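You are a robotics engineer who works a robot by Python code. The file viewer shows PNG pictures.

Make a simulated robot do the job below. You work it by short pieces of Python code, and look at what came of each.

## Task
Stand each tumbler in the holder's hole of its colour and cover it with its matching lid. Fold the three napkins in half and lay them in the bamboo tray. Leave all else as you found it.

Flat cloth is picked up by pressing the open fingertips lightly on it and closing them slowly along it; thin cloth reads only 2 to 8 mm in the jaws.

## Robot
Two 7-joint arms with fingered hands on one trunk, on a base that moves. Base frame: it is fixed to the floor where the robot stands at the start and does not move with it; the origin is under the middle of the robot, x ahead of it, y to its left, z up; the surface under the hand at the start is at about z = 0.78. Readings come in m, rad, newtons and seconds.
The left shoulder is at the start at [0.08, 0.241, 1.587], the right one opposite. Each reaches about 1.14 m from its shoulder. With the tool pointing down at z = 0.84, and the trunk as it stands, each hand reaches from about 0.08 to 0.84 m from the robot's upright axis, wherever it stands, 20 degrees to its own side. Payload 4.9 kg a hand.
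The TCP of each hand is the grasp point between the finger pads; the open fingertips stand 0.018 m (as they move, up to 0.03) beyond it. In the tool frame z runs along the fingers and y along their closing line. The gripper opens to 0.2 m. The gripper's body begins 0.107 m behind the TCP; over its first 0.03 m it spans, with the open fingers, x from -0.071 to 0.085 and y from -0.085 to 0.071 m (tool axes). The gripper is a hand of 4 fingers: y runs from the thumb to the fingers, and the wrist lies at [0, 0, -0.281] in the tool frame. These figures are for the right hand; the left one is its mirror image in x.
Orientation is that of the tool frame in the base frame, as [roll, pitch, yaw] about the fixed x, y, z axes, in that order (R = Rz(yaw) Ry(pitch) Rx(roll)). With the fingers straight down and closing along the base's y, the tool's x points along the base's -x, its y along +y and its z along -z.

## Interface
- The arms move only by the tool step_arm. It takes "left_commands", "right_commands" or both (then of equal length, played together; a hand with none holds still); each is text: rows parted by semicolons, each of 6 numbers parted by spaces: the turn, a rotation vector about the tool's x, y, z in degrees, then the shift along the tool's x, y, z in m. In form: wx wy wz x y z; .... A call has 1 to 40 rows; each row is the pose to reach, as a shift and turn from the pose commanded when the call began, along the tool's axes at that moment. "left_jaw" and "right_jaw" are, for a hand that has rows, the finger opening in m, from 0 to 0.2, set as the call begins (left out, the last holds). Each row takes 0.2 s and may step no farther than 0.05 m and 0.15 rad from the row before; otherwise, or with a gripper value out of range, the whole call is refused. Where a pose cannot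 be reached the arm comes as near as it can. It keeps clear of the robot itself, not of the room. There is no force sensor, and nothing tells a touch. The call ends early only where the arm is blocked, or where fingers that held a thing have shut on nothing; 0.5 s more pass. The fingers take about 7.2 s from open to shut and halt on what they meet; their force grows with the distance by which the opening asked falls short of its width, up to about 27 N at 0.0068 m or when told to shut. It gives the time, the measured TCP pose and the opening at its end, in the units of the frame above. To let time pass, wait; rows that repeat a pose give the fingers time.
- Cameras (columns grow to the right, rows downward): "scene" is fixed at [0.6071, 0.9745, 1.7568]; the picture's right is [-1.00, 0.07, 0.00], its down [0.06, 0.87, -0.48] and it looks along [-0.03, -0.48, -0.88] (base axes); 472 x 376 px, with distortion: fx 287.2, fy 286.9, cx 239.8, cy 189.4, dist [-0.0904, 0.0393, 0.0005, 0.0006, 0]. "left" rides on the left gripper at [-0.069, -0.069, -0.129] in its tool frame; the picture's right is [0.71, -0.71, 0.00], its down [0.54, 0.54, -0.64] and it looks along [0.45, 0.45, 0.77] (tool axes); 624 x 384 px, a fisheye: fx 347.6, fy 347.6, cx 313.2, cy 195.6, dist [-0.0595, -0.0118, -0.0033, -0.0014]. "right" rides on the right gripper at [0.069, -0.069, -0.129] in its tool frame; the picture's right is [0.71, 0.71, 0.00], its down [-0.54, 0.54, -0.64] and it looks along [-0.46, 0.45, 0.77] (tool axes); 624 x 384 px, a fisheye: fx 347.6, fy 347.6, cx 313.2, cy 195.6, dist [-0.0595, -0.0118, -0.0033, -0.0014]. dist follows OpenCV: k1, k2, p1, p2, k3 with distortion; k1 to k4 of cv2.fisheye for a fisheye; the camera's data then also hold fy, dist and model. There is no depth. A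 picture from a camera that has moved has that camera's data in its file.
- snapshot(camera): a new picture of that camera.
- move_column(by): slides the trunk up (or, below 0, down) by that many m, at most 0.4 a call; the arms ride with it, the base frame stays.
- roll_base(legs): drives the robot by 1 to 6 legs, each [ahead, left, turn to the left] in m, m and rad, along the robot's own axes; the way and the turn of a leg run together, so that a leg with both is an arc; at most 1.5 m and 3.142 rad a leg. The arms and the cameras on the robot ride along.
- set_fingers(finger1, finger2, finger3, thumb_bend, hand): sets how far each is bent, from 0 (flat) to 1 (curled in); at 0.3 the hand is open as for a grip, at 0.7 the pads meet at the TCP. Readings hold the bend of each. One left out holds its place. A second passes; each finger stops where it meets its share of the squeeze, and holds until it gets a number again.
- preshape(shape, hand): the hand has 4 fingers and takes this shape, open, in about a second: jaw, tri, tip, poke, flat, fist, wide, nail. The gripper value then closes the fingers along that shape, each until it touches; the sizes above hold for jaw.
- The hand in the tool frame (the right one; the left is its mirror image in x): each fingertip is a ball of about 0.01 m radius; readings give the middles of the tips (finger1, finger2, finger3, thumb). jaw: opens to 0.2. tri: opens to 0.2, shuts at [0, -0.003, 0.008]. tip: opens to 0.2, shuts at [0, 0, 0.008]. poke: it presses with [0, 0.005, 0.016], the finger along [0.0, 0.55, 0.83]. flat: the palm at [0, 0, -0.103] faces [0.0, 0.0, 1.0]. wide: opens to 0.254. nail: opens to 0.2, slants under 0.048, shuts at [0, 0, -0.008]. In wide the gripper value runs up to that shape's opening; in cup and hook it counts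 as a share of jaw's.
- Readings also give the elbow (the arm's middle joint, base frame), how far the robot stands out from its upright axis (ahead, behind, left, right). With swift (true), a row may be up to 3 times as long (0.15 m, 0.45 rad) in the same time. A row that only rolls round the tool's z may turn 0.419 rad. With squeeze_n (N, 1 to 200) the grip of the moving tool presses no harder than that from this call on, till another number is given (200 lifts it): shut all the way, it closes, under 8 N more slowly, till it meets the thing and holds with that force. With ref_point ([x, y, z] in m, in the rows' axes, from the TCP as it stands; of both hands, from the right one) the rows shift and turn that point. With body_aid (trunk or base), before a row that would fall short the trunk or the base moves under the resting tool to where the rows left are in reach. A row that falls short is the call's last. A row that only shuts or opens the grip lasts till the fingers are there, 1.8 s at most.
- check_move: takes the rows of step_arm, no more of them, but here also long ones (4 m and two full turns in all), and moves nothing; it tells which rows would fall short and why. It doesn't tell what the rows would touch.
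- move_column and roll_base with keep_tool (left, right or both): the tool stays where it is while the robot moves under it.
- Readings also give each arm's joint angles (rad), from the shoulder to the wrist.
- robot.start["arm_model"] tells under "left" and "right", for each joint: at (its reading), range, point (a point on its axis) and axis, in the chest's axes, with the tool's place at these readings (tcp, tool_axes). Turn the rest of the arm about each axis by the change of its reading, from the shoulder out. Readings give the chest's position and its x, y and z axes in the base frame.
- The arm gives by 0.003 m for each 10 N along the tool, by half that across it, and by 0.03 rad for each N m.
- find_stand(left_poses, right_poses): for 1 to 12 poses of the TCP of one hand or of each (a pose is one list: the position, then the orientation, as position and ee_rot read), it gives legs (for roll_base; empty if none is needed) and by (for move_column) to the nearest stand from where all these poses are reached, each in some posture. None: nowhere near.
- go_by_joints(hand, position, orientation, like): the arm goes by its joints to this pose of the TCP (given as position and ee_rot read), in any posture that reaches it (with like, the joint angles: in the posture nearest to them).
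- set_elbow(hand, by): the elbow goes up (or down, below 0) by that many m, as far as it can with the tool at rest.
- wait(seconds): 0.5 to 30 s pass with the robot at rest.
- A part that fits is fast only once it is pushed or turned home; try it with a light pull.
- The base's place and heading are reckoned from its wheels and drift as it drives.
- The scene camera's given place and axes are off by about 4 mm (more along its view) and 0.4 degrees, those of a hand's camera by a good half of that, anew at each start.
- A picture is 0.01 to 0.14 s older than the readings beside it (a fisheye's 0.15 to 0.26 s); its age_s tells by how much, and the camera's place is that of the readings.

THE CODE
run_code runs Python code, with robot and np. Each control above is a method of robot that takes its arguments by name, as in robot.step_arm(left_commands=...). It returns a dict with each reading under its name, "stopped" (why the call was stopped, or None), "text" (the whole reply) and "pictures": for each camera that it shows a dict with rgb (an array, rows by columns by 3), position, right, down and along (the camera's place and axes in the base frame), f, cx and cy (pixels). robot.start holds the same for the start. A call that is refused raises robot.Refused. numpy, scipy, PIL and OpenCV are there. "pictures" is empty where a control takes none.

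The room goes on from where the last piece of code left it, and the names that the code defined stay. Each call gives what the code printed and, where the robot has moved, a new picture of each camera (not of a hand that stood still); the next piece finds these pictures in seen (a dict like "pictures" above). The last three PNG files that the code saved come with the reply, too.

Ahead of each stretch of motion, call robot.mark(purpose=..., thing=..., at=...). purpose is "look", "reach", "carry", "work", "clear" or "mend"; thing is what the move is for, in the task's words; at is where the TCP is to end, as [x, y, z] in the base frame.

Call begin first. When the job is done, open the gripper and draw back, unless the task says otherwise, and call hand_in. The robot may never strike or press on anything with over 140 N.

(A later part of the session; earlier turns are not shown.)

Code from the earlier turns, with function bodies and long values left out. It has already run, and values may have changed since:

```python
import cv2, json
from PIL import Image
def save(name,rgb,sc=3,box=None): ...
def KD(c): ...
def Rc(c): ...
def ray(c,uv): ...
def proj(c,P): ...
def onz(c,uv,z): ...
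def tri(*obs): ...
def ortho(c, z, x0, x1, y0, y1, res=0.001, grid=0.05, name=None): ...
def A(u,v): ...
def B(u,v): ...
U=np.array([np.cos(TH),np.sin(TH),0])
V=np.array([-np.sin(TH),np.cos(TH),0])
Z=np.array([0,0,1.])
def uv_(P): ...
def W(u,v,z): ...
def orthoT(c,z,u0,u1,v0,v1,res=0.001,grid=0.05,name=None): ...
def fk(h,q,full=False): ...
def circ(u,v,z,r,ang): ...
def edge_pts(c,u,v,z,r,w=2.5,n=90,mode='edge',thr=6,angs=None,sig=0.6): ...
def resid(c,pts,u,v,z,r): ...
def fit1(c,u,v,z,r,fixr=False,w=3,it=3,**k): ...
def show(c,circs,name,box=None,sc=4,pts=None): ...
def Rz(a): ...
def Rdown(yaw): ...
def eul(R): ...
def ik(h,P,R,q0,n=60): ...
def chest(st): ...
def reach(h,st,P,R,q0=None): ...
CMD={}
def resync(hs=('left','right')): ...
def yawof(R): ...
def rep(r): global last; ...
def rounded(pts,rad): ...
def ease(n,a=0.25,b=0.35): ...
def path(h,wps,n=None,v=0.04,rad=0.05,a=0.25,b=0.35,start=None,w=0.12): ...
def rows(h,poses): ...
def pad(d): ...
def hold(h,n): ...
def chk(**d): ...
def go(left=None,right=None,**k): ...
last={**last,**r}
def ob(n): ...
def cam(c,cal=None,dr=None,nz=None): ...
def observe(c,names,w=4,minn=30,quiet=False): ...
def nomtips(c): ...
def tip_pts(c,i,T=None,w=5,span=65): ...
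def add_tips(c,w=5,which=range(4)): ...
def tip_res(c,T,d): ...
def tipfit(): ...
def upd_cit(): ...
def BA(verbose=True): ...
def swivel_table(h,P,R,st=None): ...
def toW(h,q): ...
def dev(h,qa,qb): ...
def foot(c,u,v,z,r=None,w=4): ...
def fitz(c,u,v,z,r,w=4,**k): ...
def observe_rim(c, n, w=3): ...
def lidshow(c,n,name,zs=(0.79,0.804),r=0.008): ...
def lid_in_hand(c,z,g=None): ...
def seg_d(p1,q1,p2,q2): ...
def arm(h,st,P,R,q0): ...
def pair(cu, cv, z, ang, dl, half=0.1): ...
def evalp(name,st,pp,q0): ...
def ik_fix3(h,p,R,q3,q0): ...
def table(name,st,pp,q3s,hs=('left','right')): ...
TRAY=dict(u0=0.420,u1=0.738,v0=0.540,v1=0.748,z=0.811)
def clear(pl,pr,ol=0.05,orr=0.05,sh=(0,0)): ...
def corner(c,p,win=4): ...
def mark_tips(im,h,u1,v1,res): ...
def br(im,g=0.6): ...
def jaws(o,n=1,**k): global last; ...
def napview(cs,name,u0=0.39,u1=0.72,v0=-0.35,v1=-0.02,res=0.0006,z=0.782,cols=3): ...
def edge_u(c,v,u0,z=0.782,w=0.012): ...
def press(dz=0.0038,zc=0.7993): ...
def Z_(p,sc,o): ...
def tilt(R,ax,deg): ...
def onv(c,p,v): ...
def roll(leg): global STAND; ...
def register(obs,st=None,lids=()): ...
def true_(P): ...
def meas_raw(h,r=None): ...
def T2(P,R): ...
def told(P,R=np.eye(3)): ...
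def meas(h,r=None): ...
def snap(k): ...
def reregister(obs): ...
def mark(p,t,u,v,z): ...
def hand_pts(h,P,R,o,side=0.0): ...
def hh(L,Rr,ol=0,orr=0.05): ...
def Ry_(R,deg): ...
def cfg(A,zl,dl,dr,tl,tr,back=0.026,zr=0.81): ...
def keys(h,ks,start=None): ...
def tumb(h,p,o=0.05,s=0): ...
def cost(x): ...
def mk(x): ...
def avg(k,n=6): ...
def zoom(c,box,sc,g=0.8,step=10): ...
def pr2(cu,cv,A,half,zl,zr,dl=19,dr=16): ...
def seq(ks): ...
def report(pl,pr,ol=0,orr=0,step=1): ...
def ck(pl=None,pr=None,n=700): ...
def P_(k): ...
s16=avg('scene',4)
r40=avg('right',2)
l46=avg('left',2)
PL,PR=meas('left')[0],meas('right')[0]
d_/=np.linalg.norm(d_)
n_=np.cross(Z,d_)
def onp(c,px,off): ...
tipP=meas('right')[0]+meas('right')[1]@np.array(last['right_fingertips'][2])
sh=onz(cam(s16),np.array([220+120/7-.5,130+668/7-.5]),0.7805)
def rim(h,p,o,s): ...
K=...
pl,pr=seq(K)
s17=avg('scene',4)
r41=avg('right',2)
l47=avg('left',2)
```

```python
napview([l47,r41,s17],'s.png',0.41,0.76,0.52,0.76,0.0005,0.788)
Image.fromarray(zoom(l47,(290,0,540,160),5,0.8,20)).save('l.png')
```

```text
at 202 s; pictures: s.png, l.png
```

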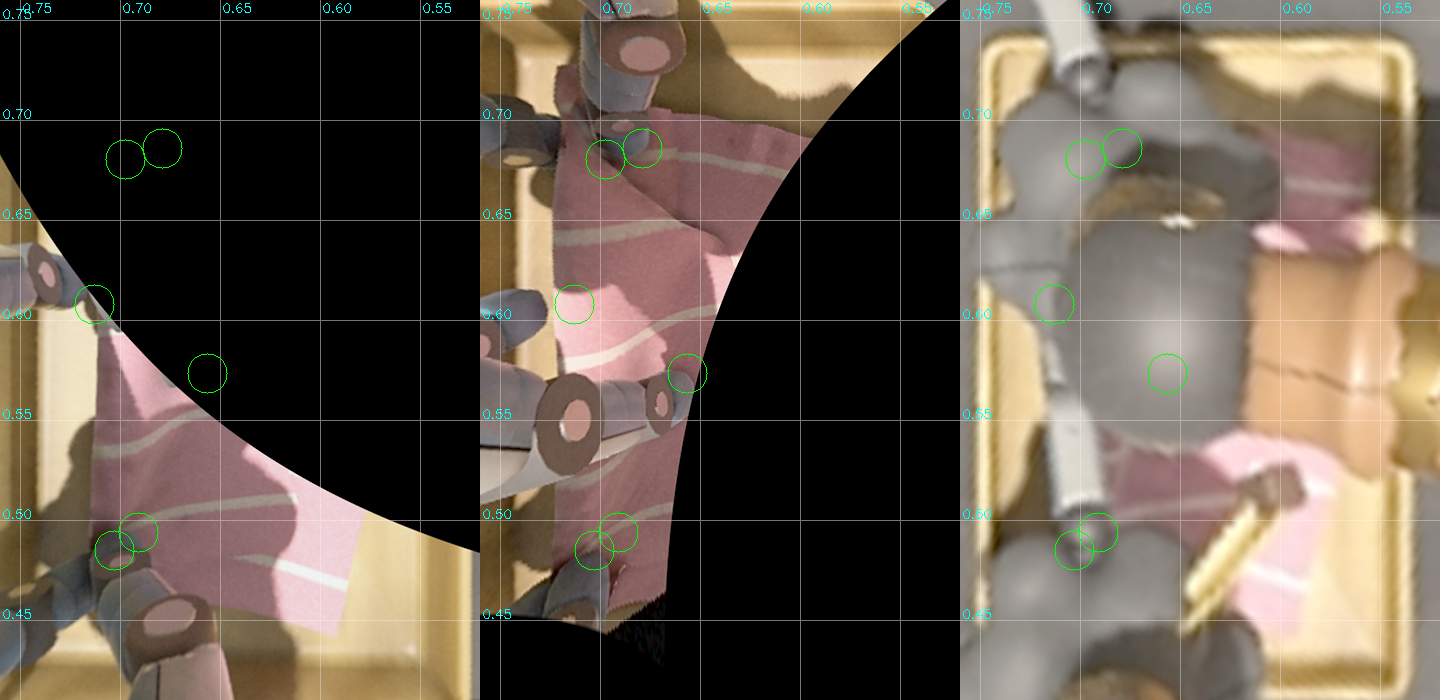

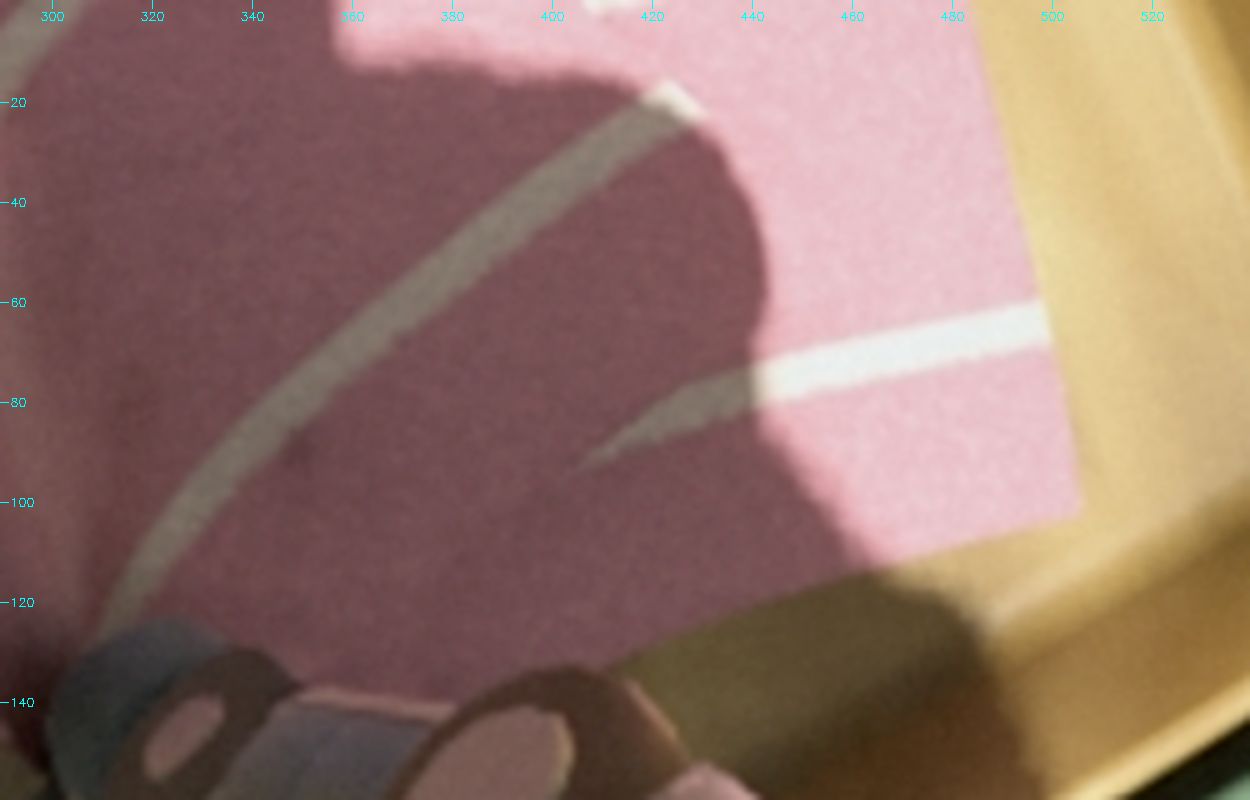

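```python
r41=avg('right',10)
def enh(c,box,sc,step=20,clip=3.0):
    im=np.array(Image.fromarray(c['rgb']).crop(box).resize(((box[2]-box[0])*sc,(box[3]-box[1])*sc),Image.BICUBIC))
    lab=cv2.cvtColor(im,cv2.COLOR_RGB2LAB); lab[...,0]=cv2.createCLAHE(clip,(5,4)).apply(lab[...,0]); im=cv2.cvtColor(lab,cv2.COLOR_LAB2RGB)
    for x in range((box[0]//step+1)*step,box[2],step): X=int((x-box[0]+.5)*sc); cv2.line(im,(X,0),(X,8),(0,255,255),1); cv2.putText(im,str(x),(X-12,20),0,0.4,(0,255,255),1)
    for y in range((box[1]//step+1)*step,box[3],step): Y=int((y-box[1]+.5)*sc); cv2.line(im,(0,Y),(8,Y),(0,255,255),1); cv2.putText(im,str(y),(10,Y+4),0,0.4,(0,255,255),1)
    return im
Image.fromarray(enh(r41,(180,0,480,220),5,clip=5)).save('r.png')
Image.fromarray(enh(r40,(230,0,530,220),5,clip=5)).save('r0.png')
Image.fromarray(enh(l47,(200,0,520,170),4,clip=5)).save('l.png')
```

```text
at 202 s; pictures: r.png, r0.png, l.png
```

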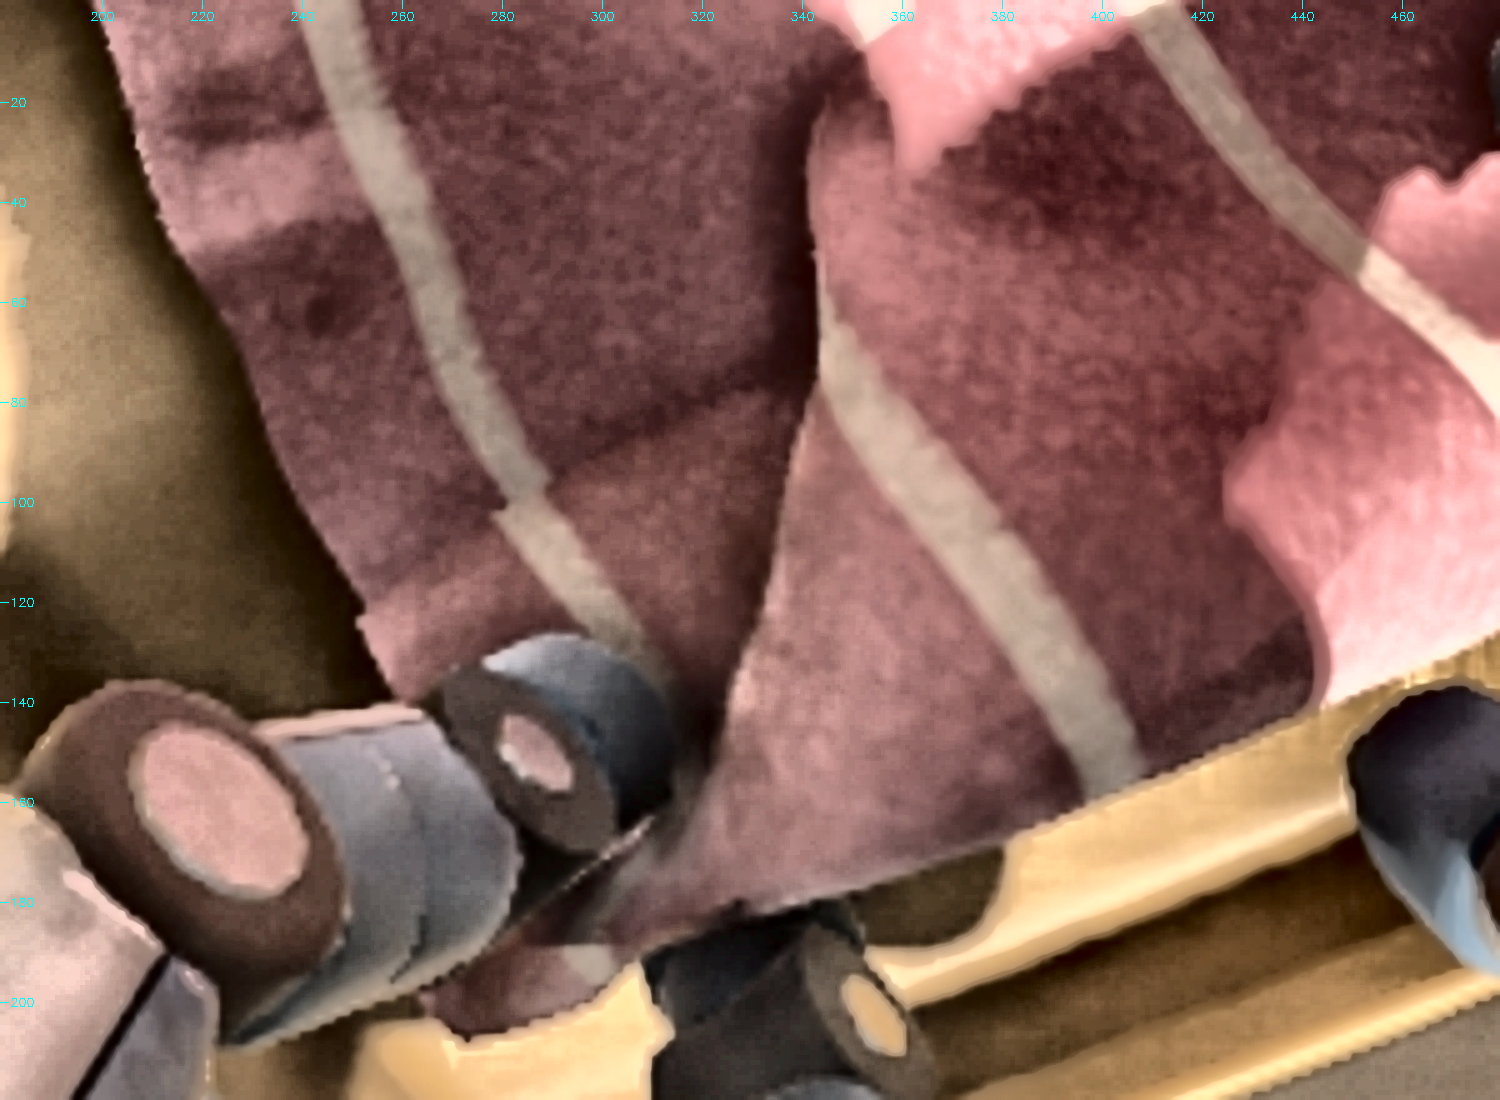

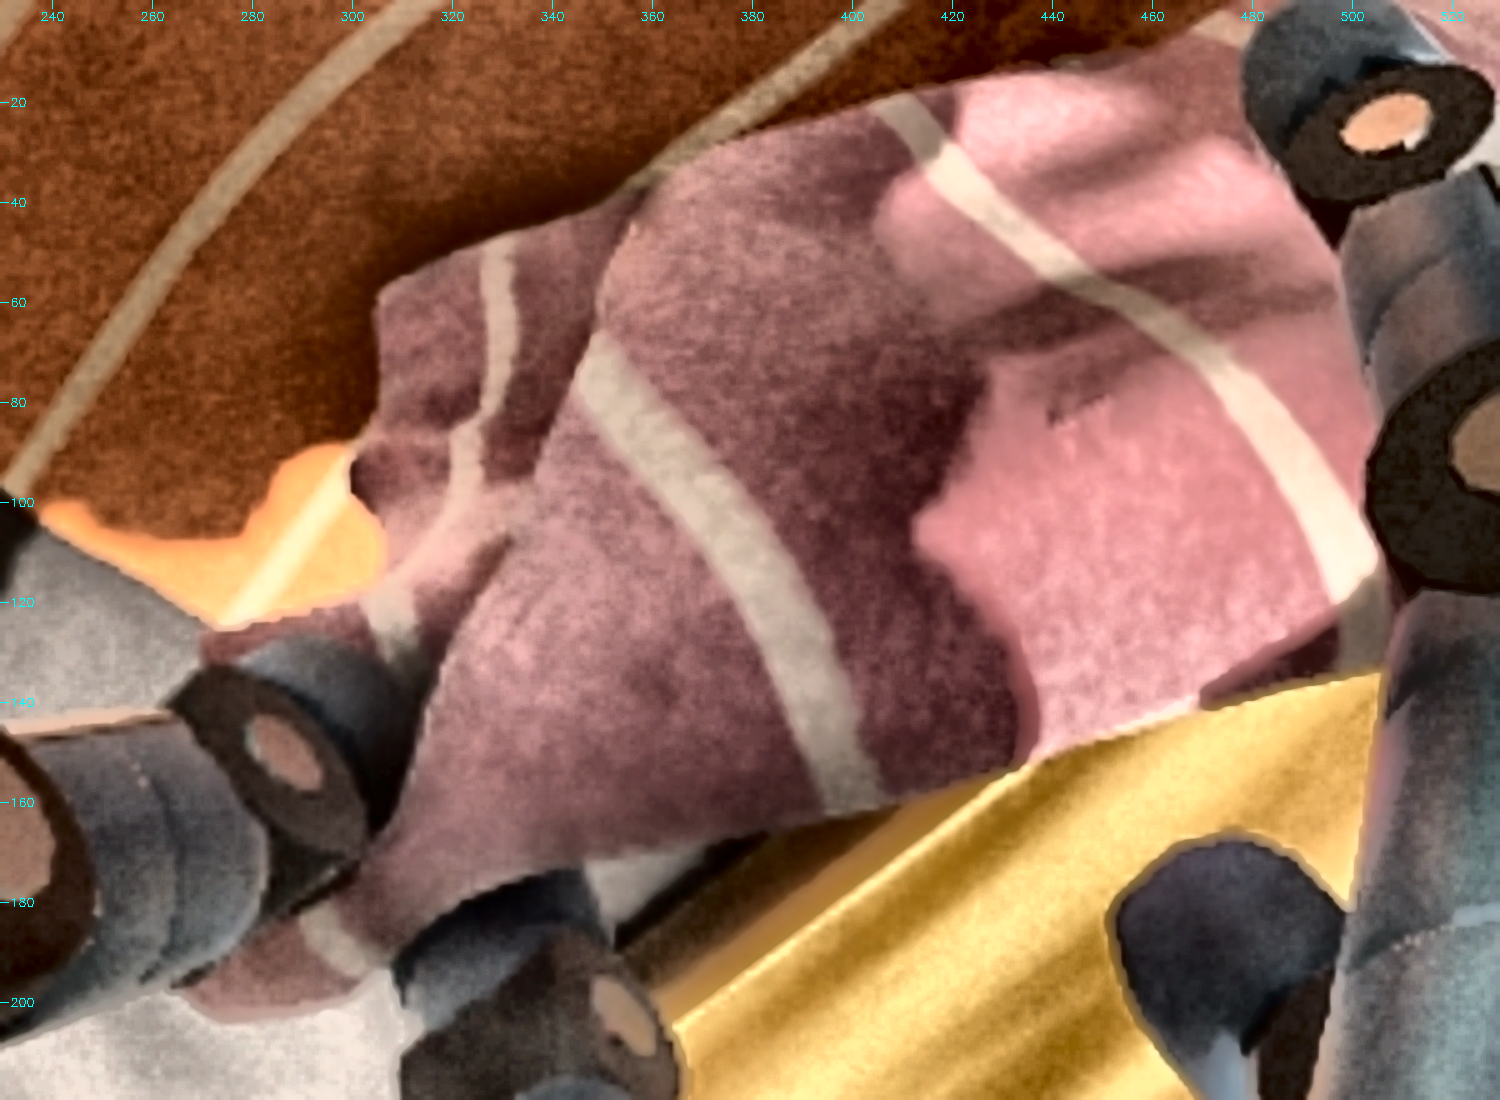

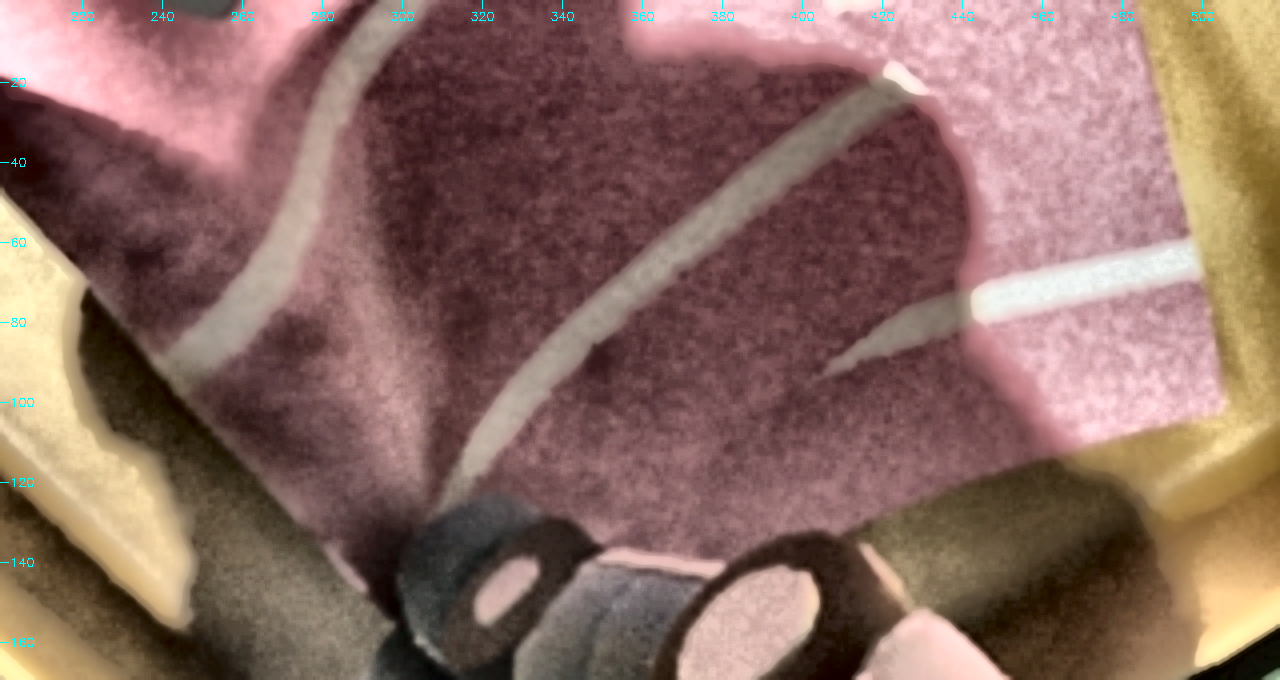

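```python
u0,v0,z0=uv_(CMD['right'][0])
pr=keys('right',[(3,u0,v0,z0+0.001,17,0),(8,u0+0.002,v0+0.004,z0+0.028,17,0)])
print([round(rim('right',p,min(0.045,0.0056*(i+1)),0),3) for i,p in enumerate(pr)],round(hh(CMD['left'],pr[-1],0,0.045),3))
mark('mend','pink napkin',u0+0.002,v0+0.004,z0+0.028)
r=go(right=pr,right_jaw=0.045)
print(last['left_fingertips'],last['left_bend'],last['right_fingertips'],last['right_bend'])
s18=avg('scene',4); r42=avg('right',6); l48=avg('left',4)
save('s.png',s18['rgb'],6,(210,170,400,340)); save('r.png',br(r42['rgb'],0.7),2); save('l.png',br(l48['rgb'],0.7),2)
```

```text
[np.float64(0.018), np.float64(0.016), np.float64(0.014), np.float64(0.014), np.float64(0.015), np.float64(0.016), np.float64(0.018), np.float64(0.019)] 0.008
t 205.0 stopped: None | base [0.071, 0.0987, 1.276] chest z 1.4804
  left [0.493  0.6995 0.8264] err [-0.1  0.5  0.4] yaw 6.7 z-ax [-0.002  0.    -1.   ] open 0.0 elbow [0.12 0.62 1.25] q [0.197, 1.033, -1.607, 1.025, 1.11, -1.271, 1.587]
  right [0.6848 0.6928 0.8474] err [-0.1 -0.2  2.9] yaw 16.9 z-ax [ 0.003  0.007 -1.   ] open 0.0448 elbow [0.64 0.3  1.3 ] q [0.319, 1.189, -1.787, 0.789, 1.428, -1.143, -0.312]
[[-0.1156, -0.0002, 0.0063], [0.0081, 0.0044, 0.0104], [0.116, 0.0003, 0.0061], [0.0001, -0.0085, 0.01]] [0.27, 0.69, 0.26, 0.7] [[0.1464, 0.0, -0.0126], [0.0, 0.033, 0.0074], [-0.1447, -0.0003, -0.0122], [0.0, -0.032, 0.0077]] [0.0, 0.61, 0.0, 0.61]
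at 205 s; pictures: scene, right, s.png, r.png, l.png
```

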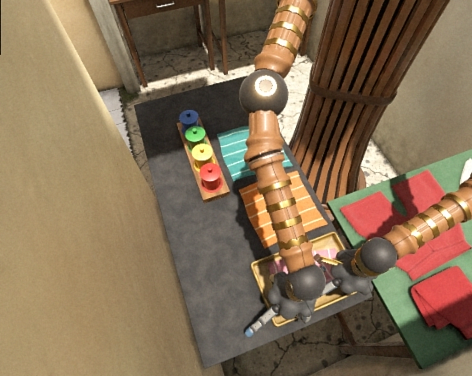

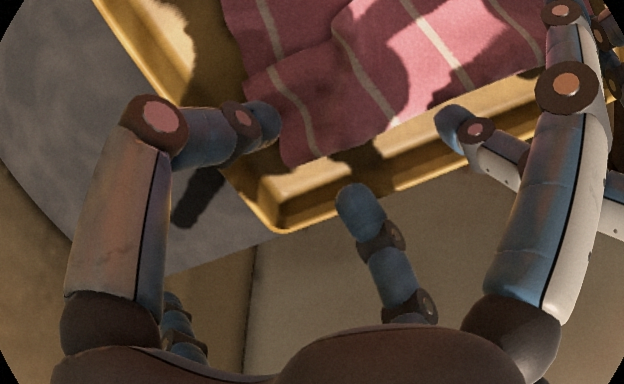

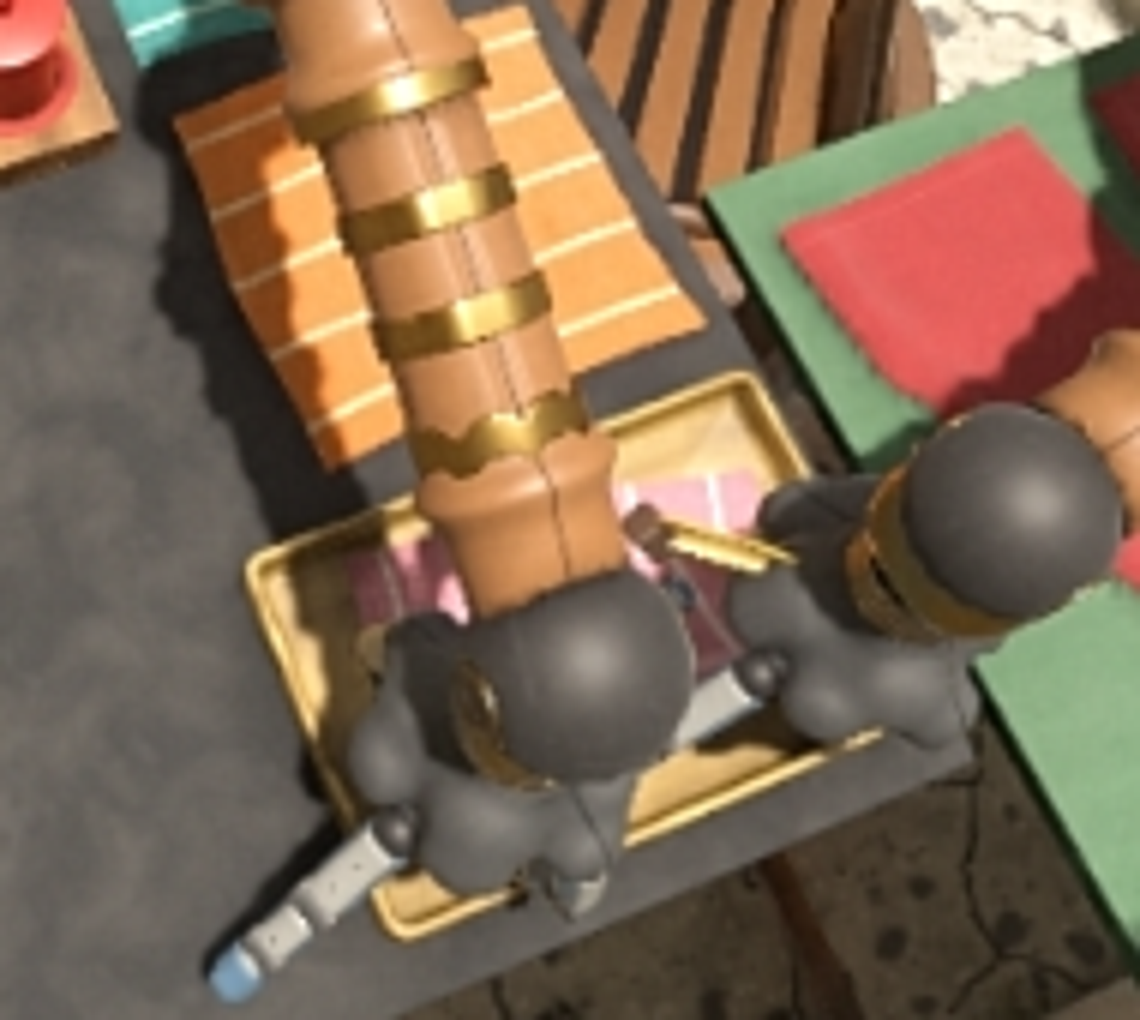

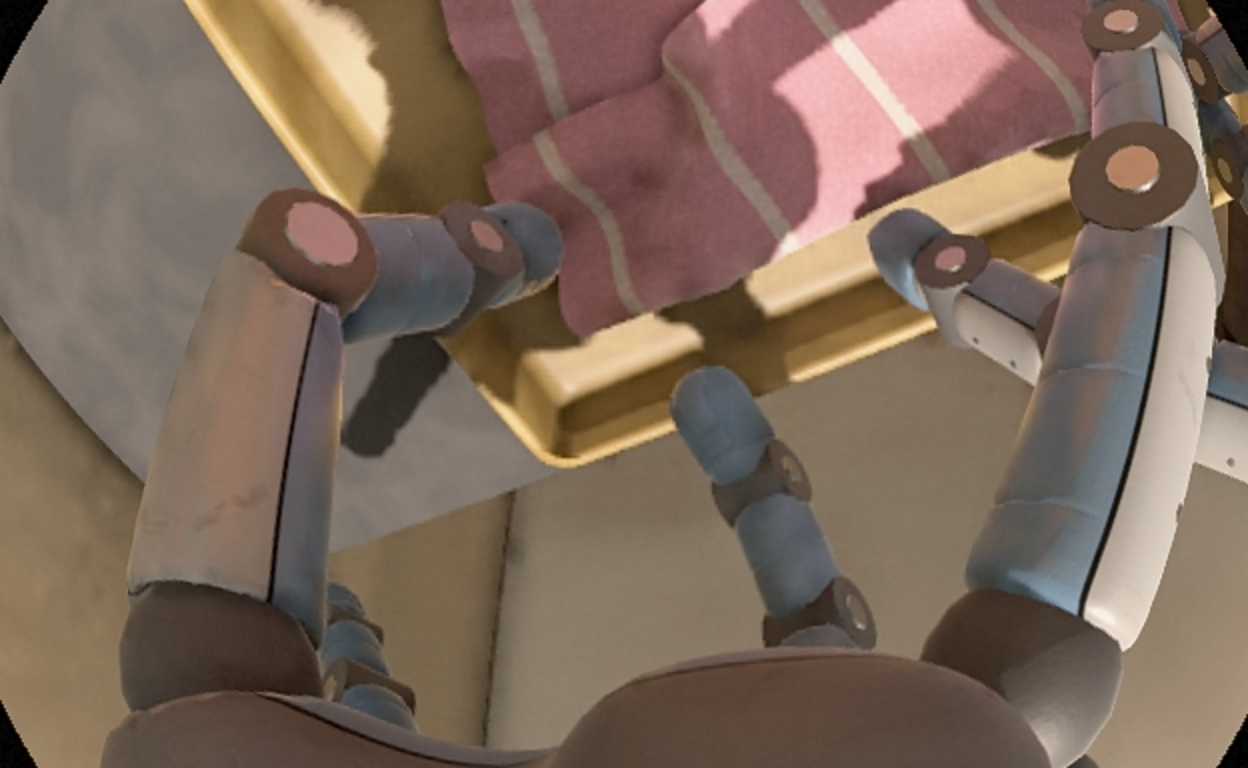

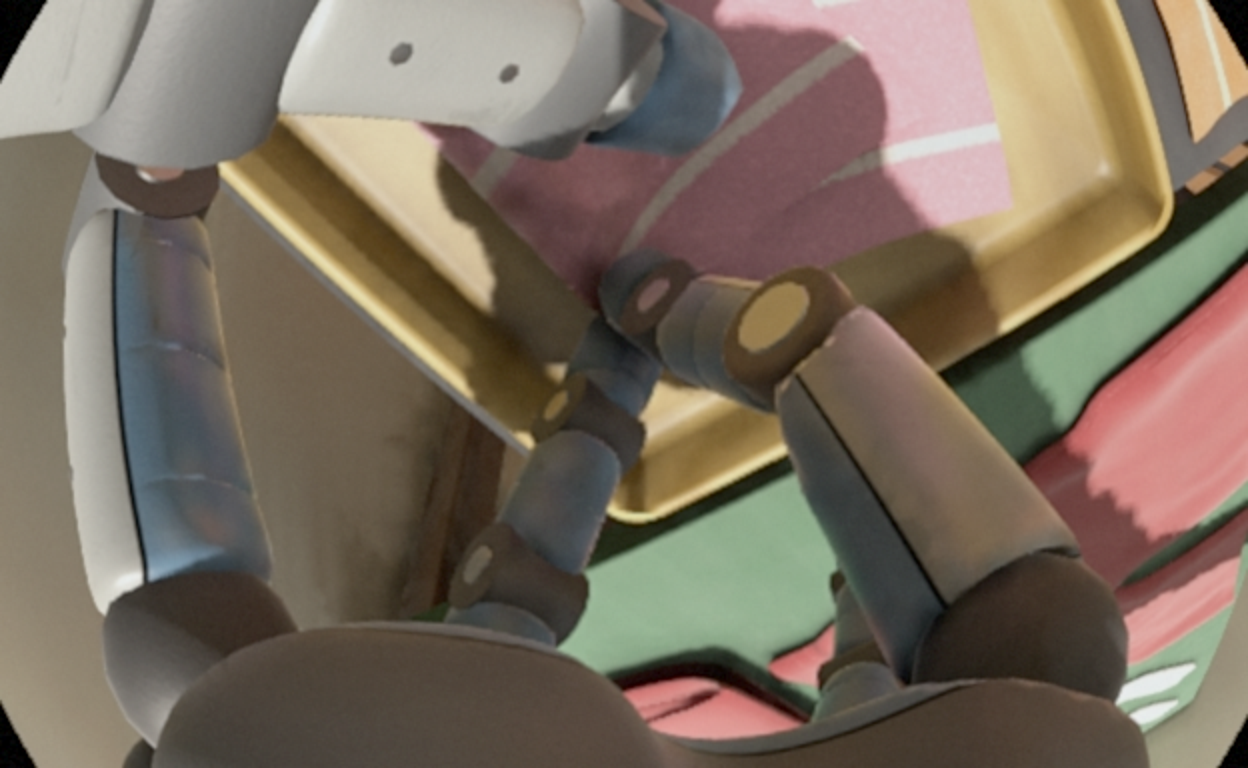

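```python
r42=avg('right',10)
Image.fromarray(enh(r42,(200,0,480,190),5,clip=4)).save('r.png')
napview([l48,r42,s18],'s.png',0.41,0.76,0.52,0.76,0.0005,0.795)
s18=avg('scene',10); Image.fromarray(enh(s18,(250,235,350,305),13,10,clip=3)).save('s2.png')
```

```text
at 205 s; pictures: r.png, s.png, s2.png
```

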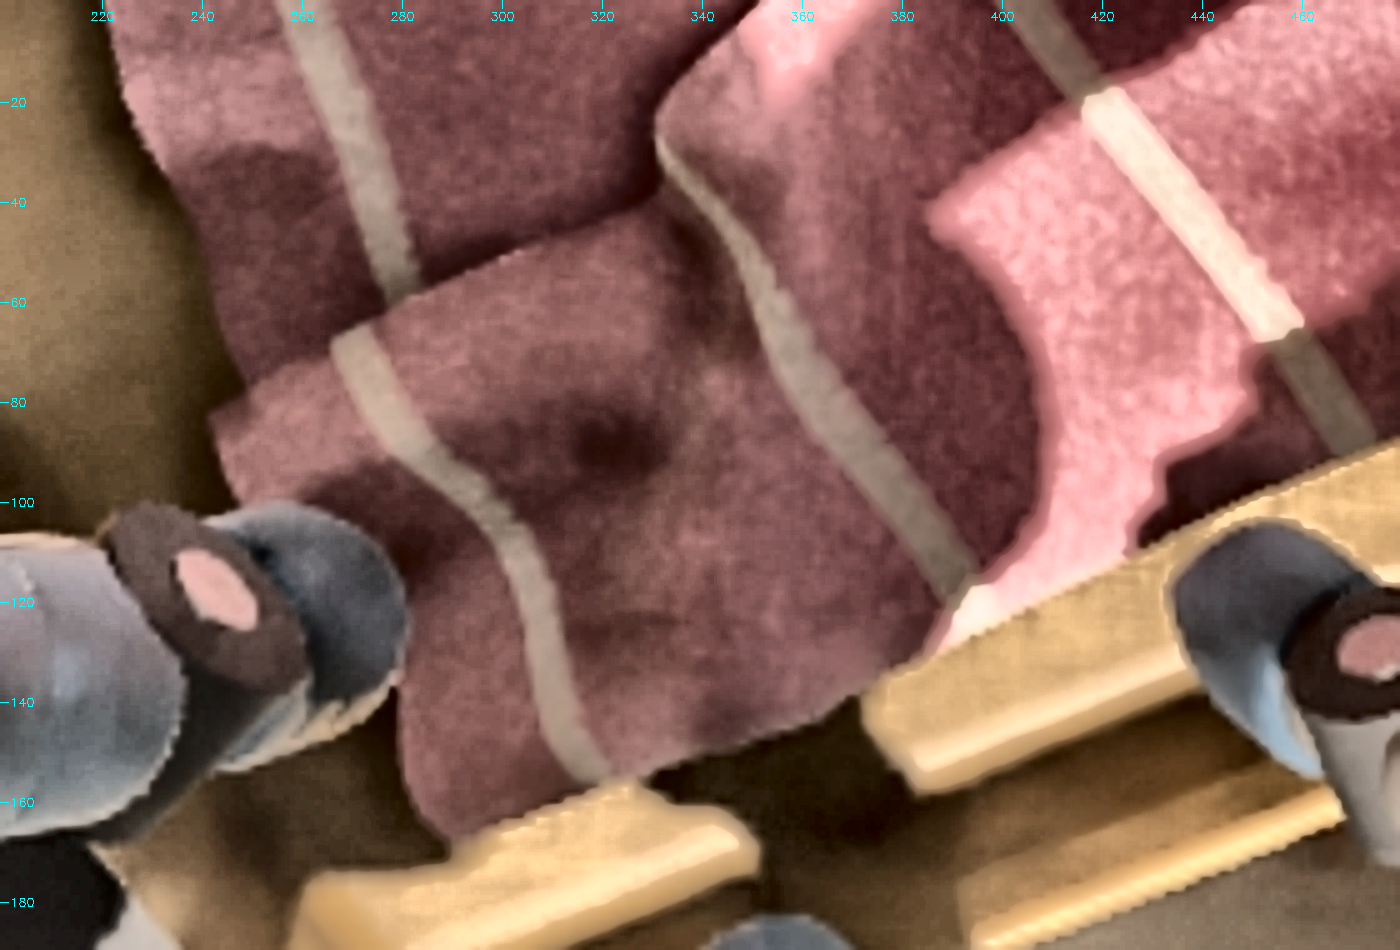

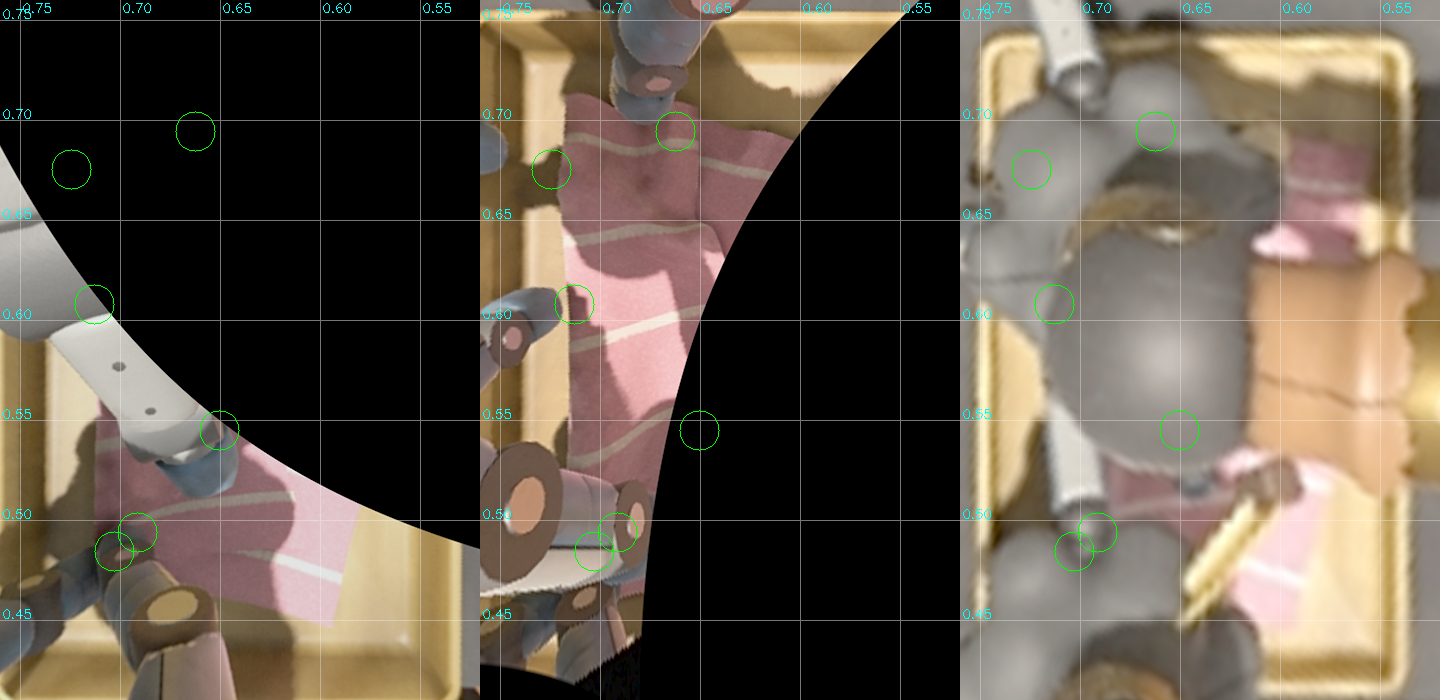

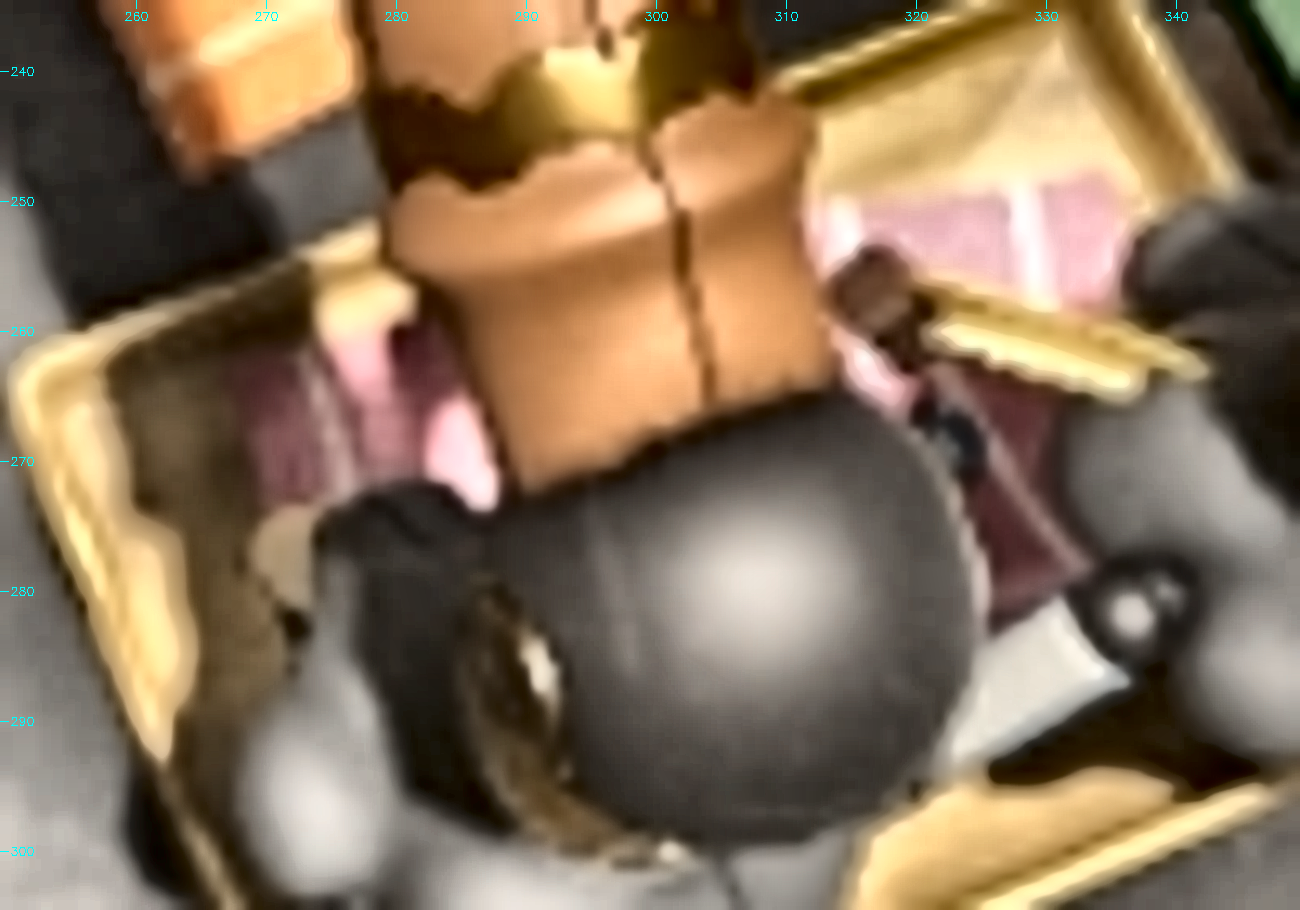

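```python
for yw in(5,9,13,17,21):
    p=(W(0.678,0.662,0.806),Rdown(yw)); p2=(W(0.68,0.665,0.825),Rdown(yw)); print(yw,'hh',round(hh(CMD['left'],p,0,0.04),3),round(hh(CMD['left'],p2,0,0.04),3),'rim',round(rim('right',p,0.04,0),3),round(rim('right',p,0,0.26),3))
print('floor by bottom near corner',[ (np.round(uv_(P),4),e) for P,e in [tri((cam(l48),np.array([505.5,102.])),(cam(s18),np.array([334.5,247.6])))]])
print(TRAY, uv_(cam(r42)['position']))
# tray corners seen by the hand cameras (rim outer corners) against the model
for nm,c in(('r42',r42),('r41',r41),('l48',l48),('r40',r40),('l46',l46)):
    pass
ims=[br(orthoT(cam(c),0.811,0.40,0.78,0.52,0.78,0.0007,0.05)) for c in(r40,r42,l46,l48)]
Image.fromarray(np.hstack(ims)).save('s.png')
```

```text
5 hh 0.018 0.009 rim 0.021 0.032
9 hh 0.017 0.007 rim 0.021 0.032
13 hh 0.017 0.007 rim 0.022 0.033
17 hh 0.017 0.007 rim 0.022 0.033
21 hh 0.019 0.009 rim 0.023 0.031
floor by bottom near corner [(array([0.442 , 0.5923, 0.7879]), [0.3, 0.3])]
{'u0': 0.42, 'u1': 0.738, 'v0': 0.54, 'v1': 0.748, 'z': 0.811} [0.638  0.6076 0.9762]
at 205 s; pictures: s.png
```

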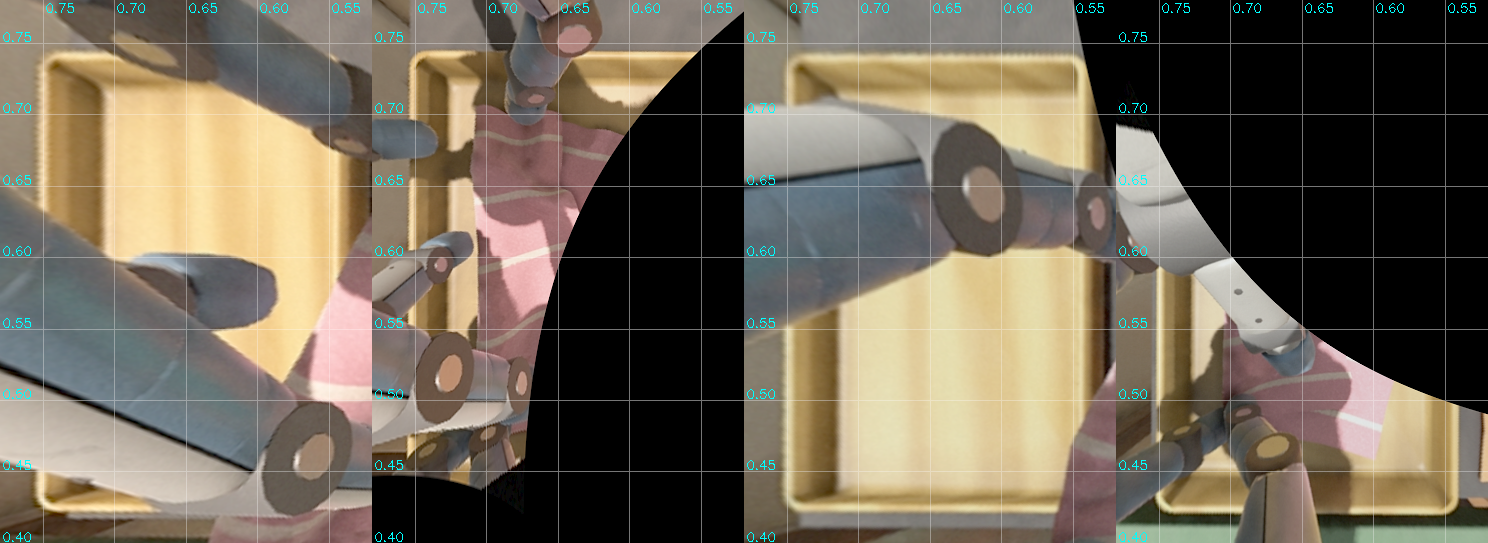

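```python
pr=keys('right',[(5,0.682,0.664,0.824,8,0)])
print([round(hh(CMD['left'],p,0,0.04),3) for p in pr])
mark('mend','pink napkin corner',0.68,0.662,0.808)
r=go(right=pr,right_jaw=0.04)
r43=avg('right',10)
Image.fromarray(enh(r43,(200,40,480,260),5,clip=3)).save('r.png')
```

```text
[np.float64(0.008), np.float64(0.008), np.float64(0.009), np.float64(0.009), np.float64(0.009)]
t 206.5 stopped: None | base [0.071, 0.0987, 1.276] chest z 1.4804
  left [0.4931 0.6994 0.8263] err [-0.   0.4  0.3] yaw 6.7 z-ax [-0.002  0.    -1.   ] open 0.0 elbow [0.12 0.62 1.25] q [0.197, 1.031, -1.607, 1.025, 1.11, -1.271, 1.587]
  right [0.6811 0.6638 0.8265] err [-0.9 -0.2  2.5] yaw 8.0 z-ax [ 0.001  0.006 -1.   ] open 0.0398 elbow [0.65 0.27 1.29] q [0.396, 1.161, -1.812, 0.895, 1.372, -1.127, -0.105]
at 206 s; pictures: scene, right, r.png
```

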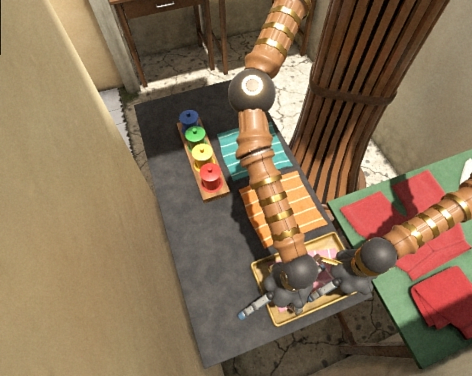

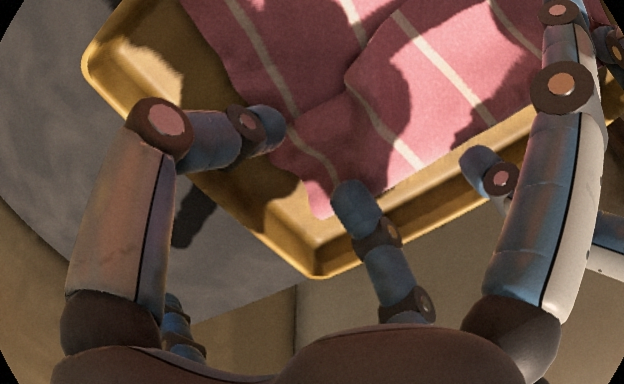

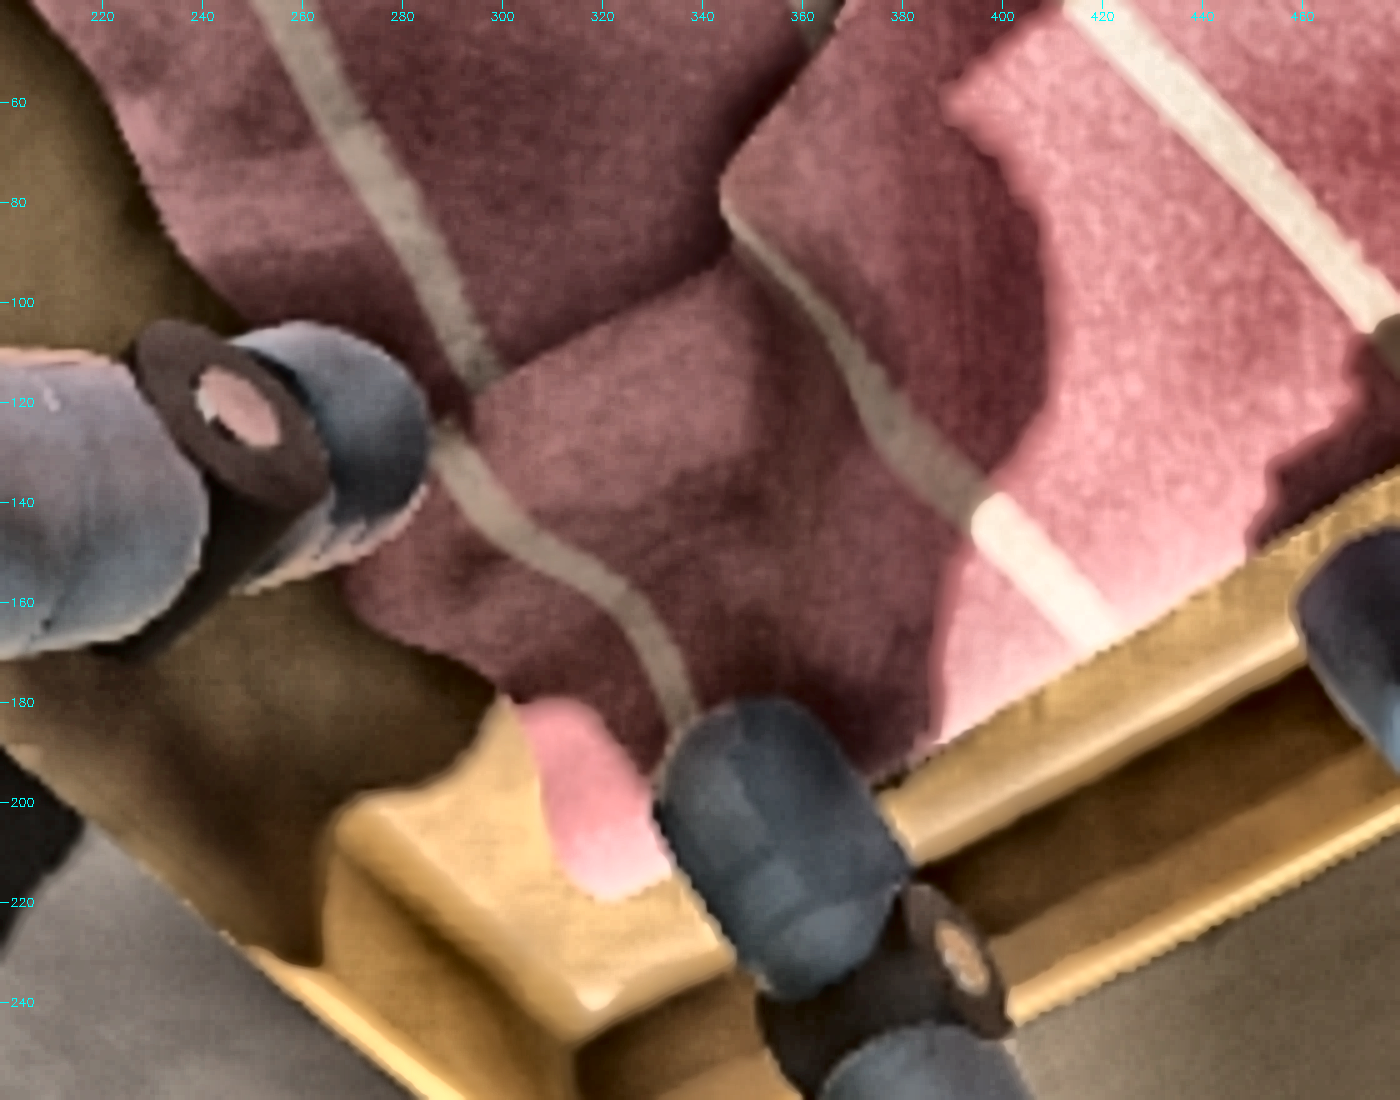

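```python
c2,c3=cam(r42),cam(r43)
for nm,a_,b_ in[('flap edge@stripe1',(270.5,66.5),(288.5,124.5)),('edge@pleat',(330,41),(346,91)),('bump',(281,89),(300,144)),('valley',(299,104),(325,160)),('pleat tip',(331,27),(344,78)),('crest end',(290,168),(319,219)),('crest stripe2',(394,121),(421,168)),('side edge bump',(248,101),(270,160))]:
    P,e=tri((c2,np.array(a_,float)),(c3,np.array(b_,float))); print(nm,np.round(uv_(P),4),e)
# dense: photo-consistency height map of the flap
def sweep(ca,cb,u0,u1,v0,v1,zs,res=0.0005,win=21):
    sc=[]
    for z in zs:
        a_=cv2.cvtColor(orthoT(ca,z,u0,u1,v0,v1,res,0),cv2.COLOR_RGB2GRAY).astype(np.float32); b_=cv2.cvtColor(orthoT(cb,z,u0,u1,v0,v1,res,0),cv2.COLOR_RGB2GRAY).astype(np.float32)
        f=lambda x:cv2.blur(x,(win,win)); ma,mb=f(a_),f(b_); sc.append((f(a_*b_)-ma*mb)/np.sqrt(np.maximum(f(a_*a_)-ma*ma,0.3)*np.maximum(f(b_*b_)-mb*mb,0.3)))
    sc=np.array(sc); return np.array(zs)[sc.argmax(0)],sc.max(0)
ims=[]
for z in(0.788,0.796,0.804):
    ims.append(np.vstack([br(orthoT(c,z,0.61,0.73,0.60,0.73,0.0003,0.01),0.55) for c in(c2,c3)]))
Image.fromarray(np.hstack(ims)).save('s.png')
```

```text
flap edge@stripe1 [0.6918 0.6566 0.7757] [0.5, 0.5]
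edge@pleat [0.6528 0.6593 0.7748] [0.6, 0.6]
bump [0.6957 0.6737 0.772 ] [0.3, 0.3]
valley [0.6859 0.6835 0.7869] [1.1, 1.1]
pleat tip [0.6481 0.6503 0.7801] [0.3, 0.3]
crest end [0.716  0.7213 0.7866] [0.6, 0.6]
crest stripe2 [0.639  0.711  0.8027] [0.6, 0.6]
side edge bump [0.717  0.6695 0.7754] [0.2, 0.2]
at 206 s; pictures: s.png
```

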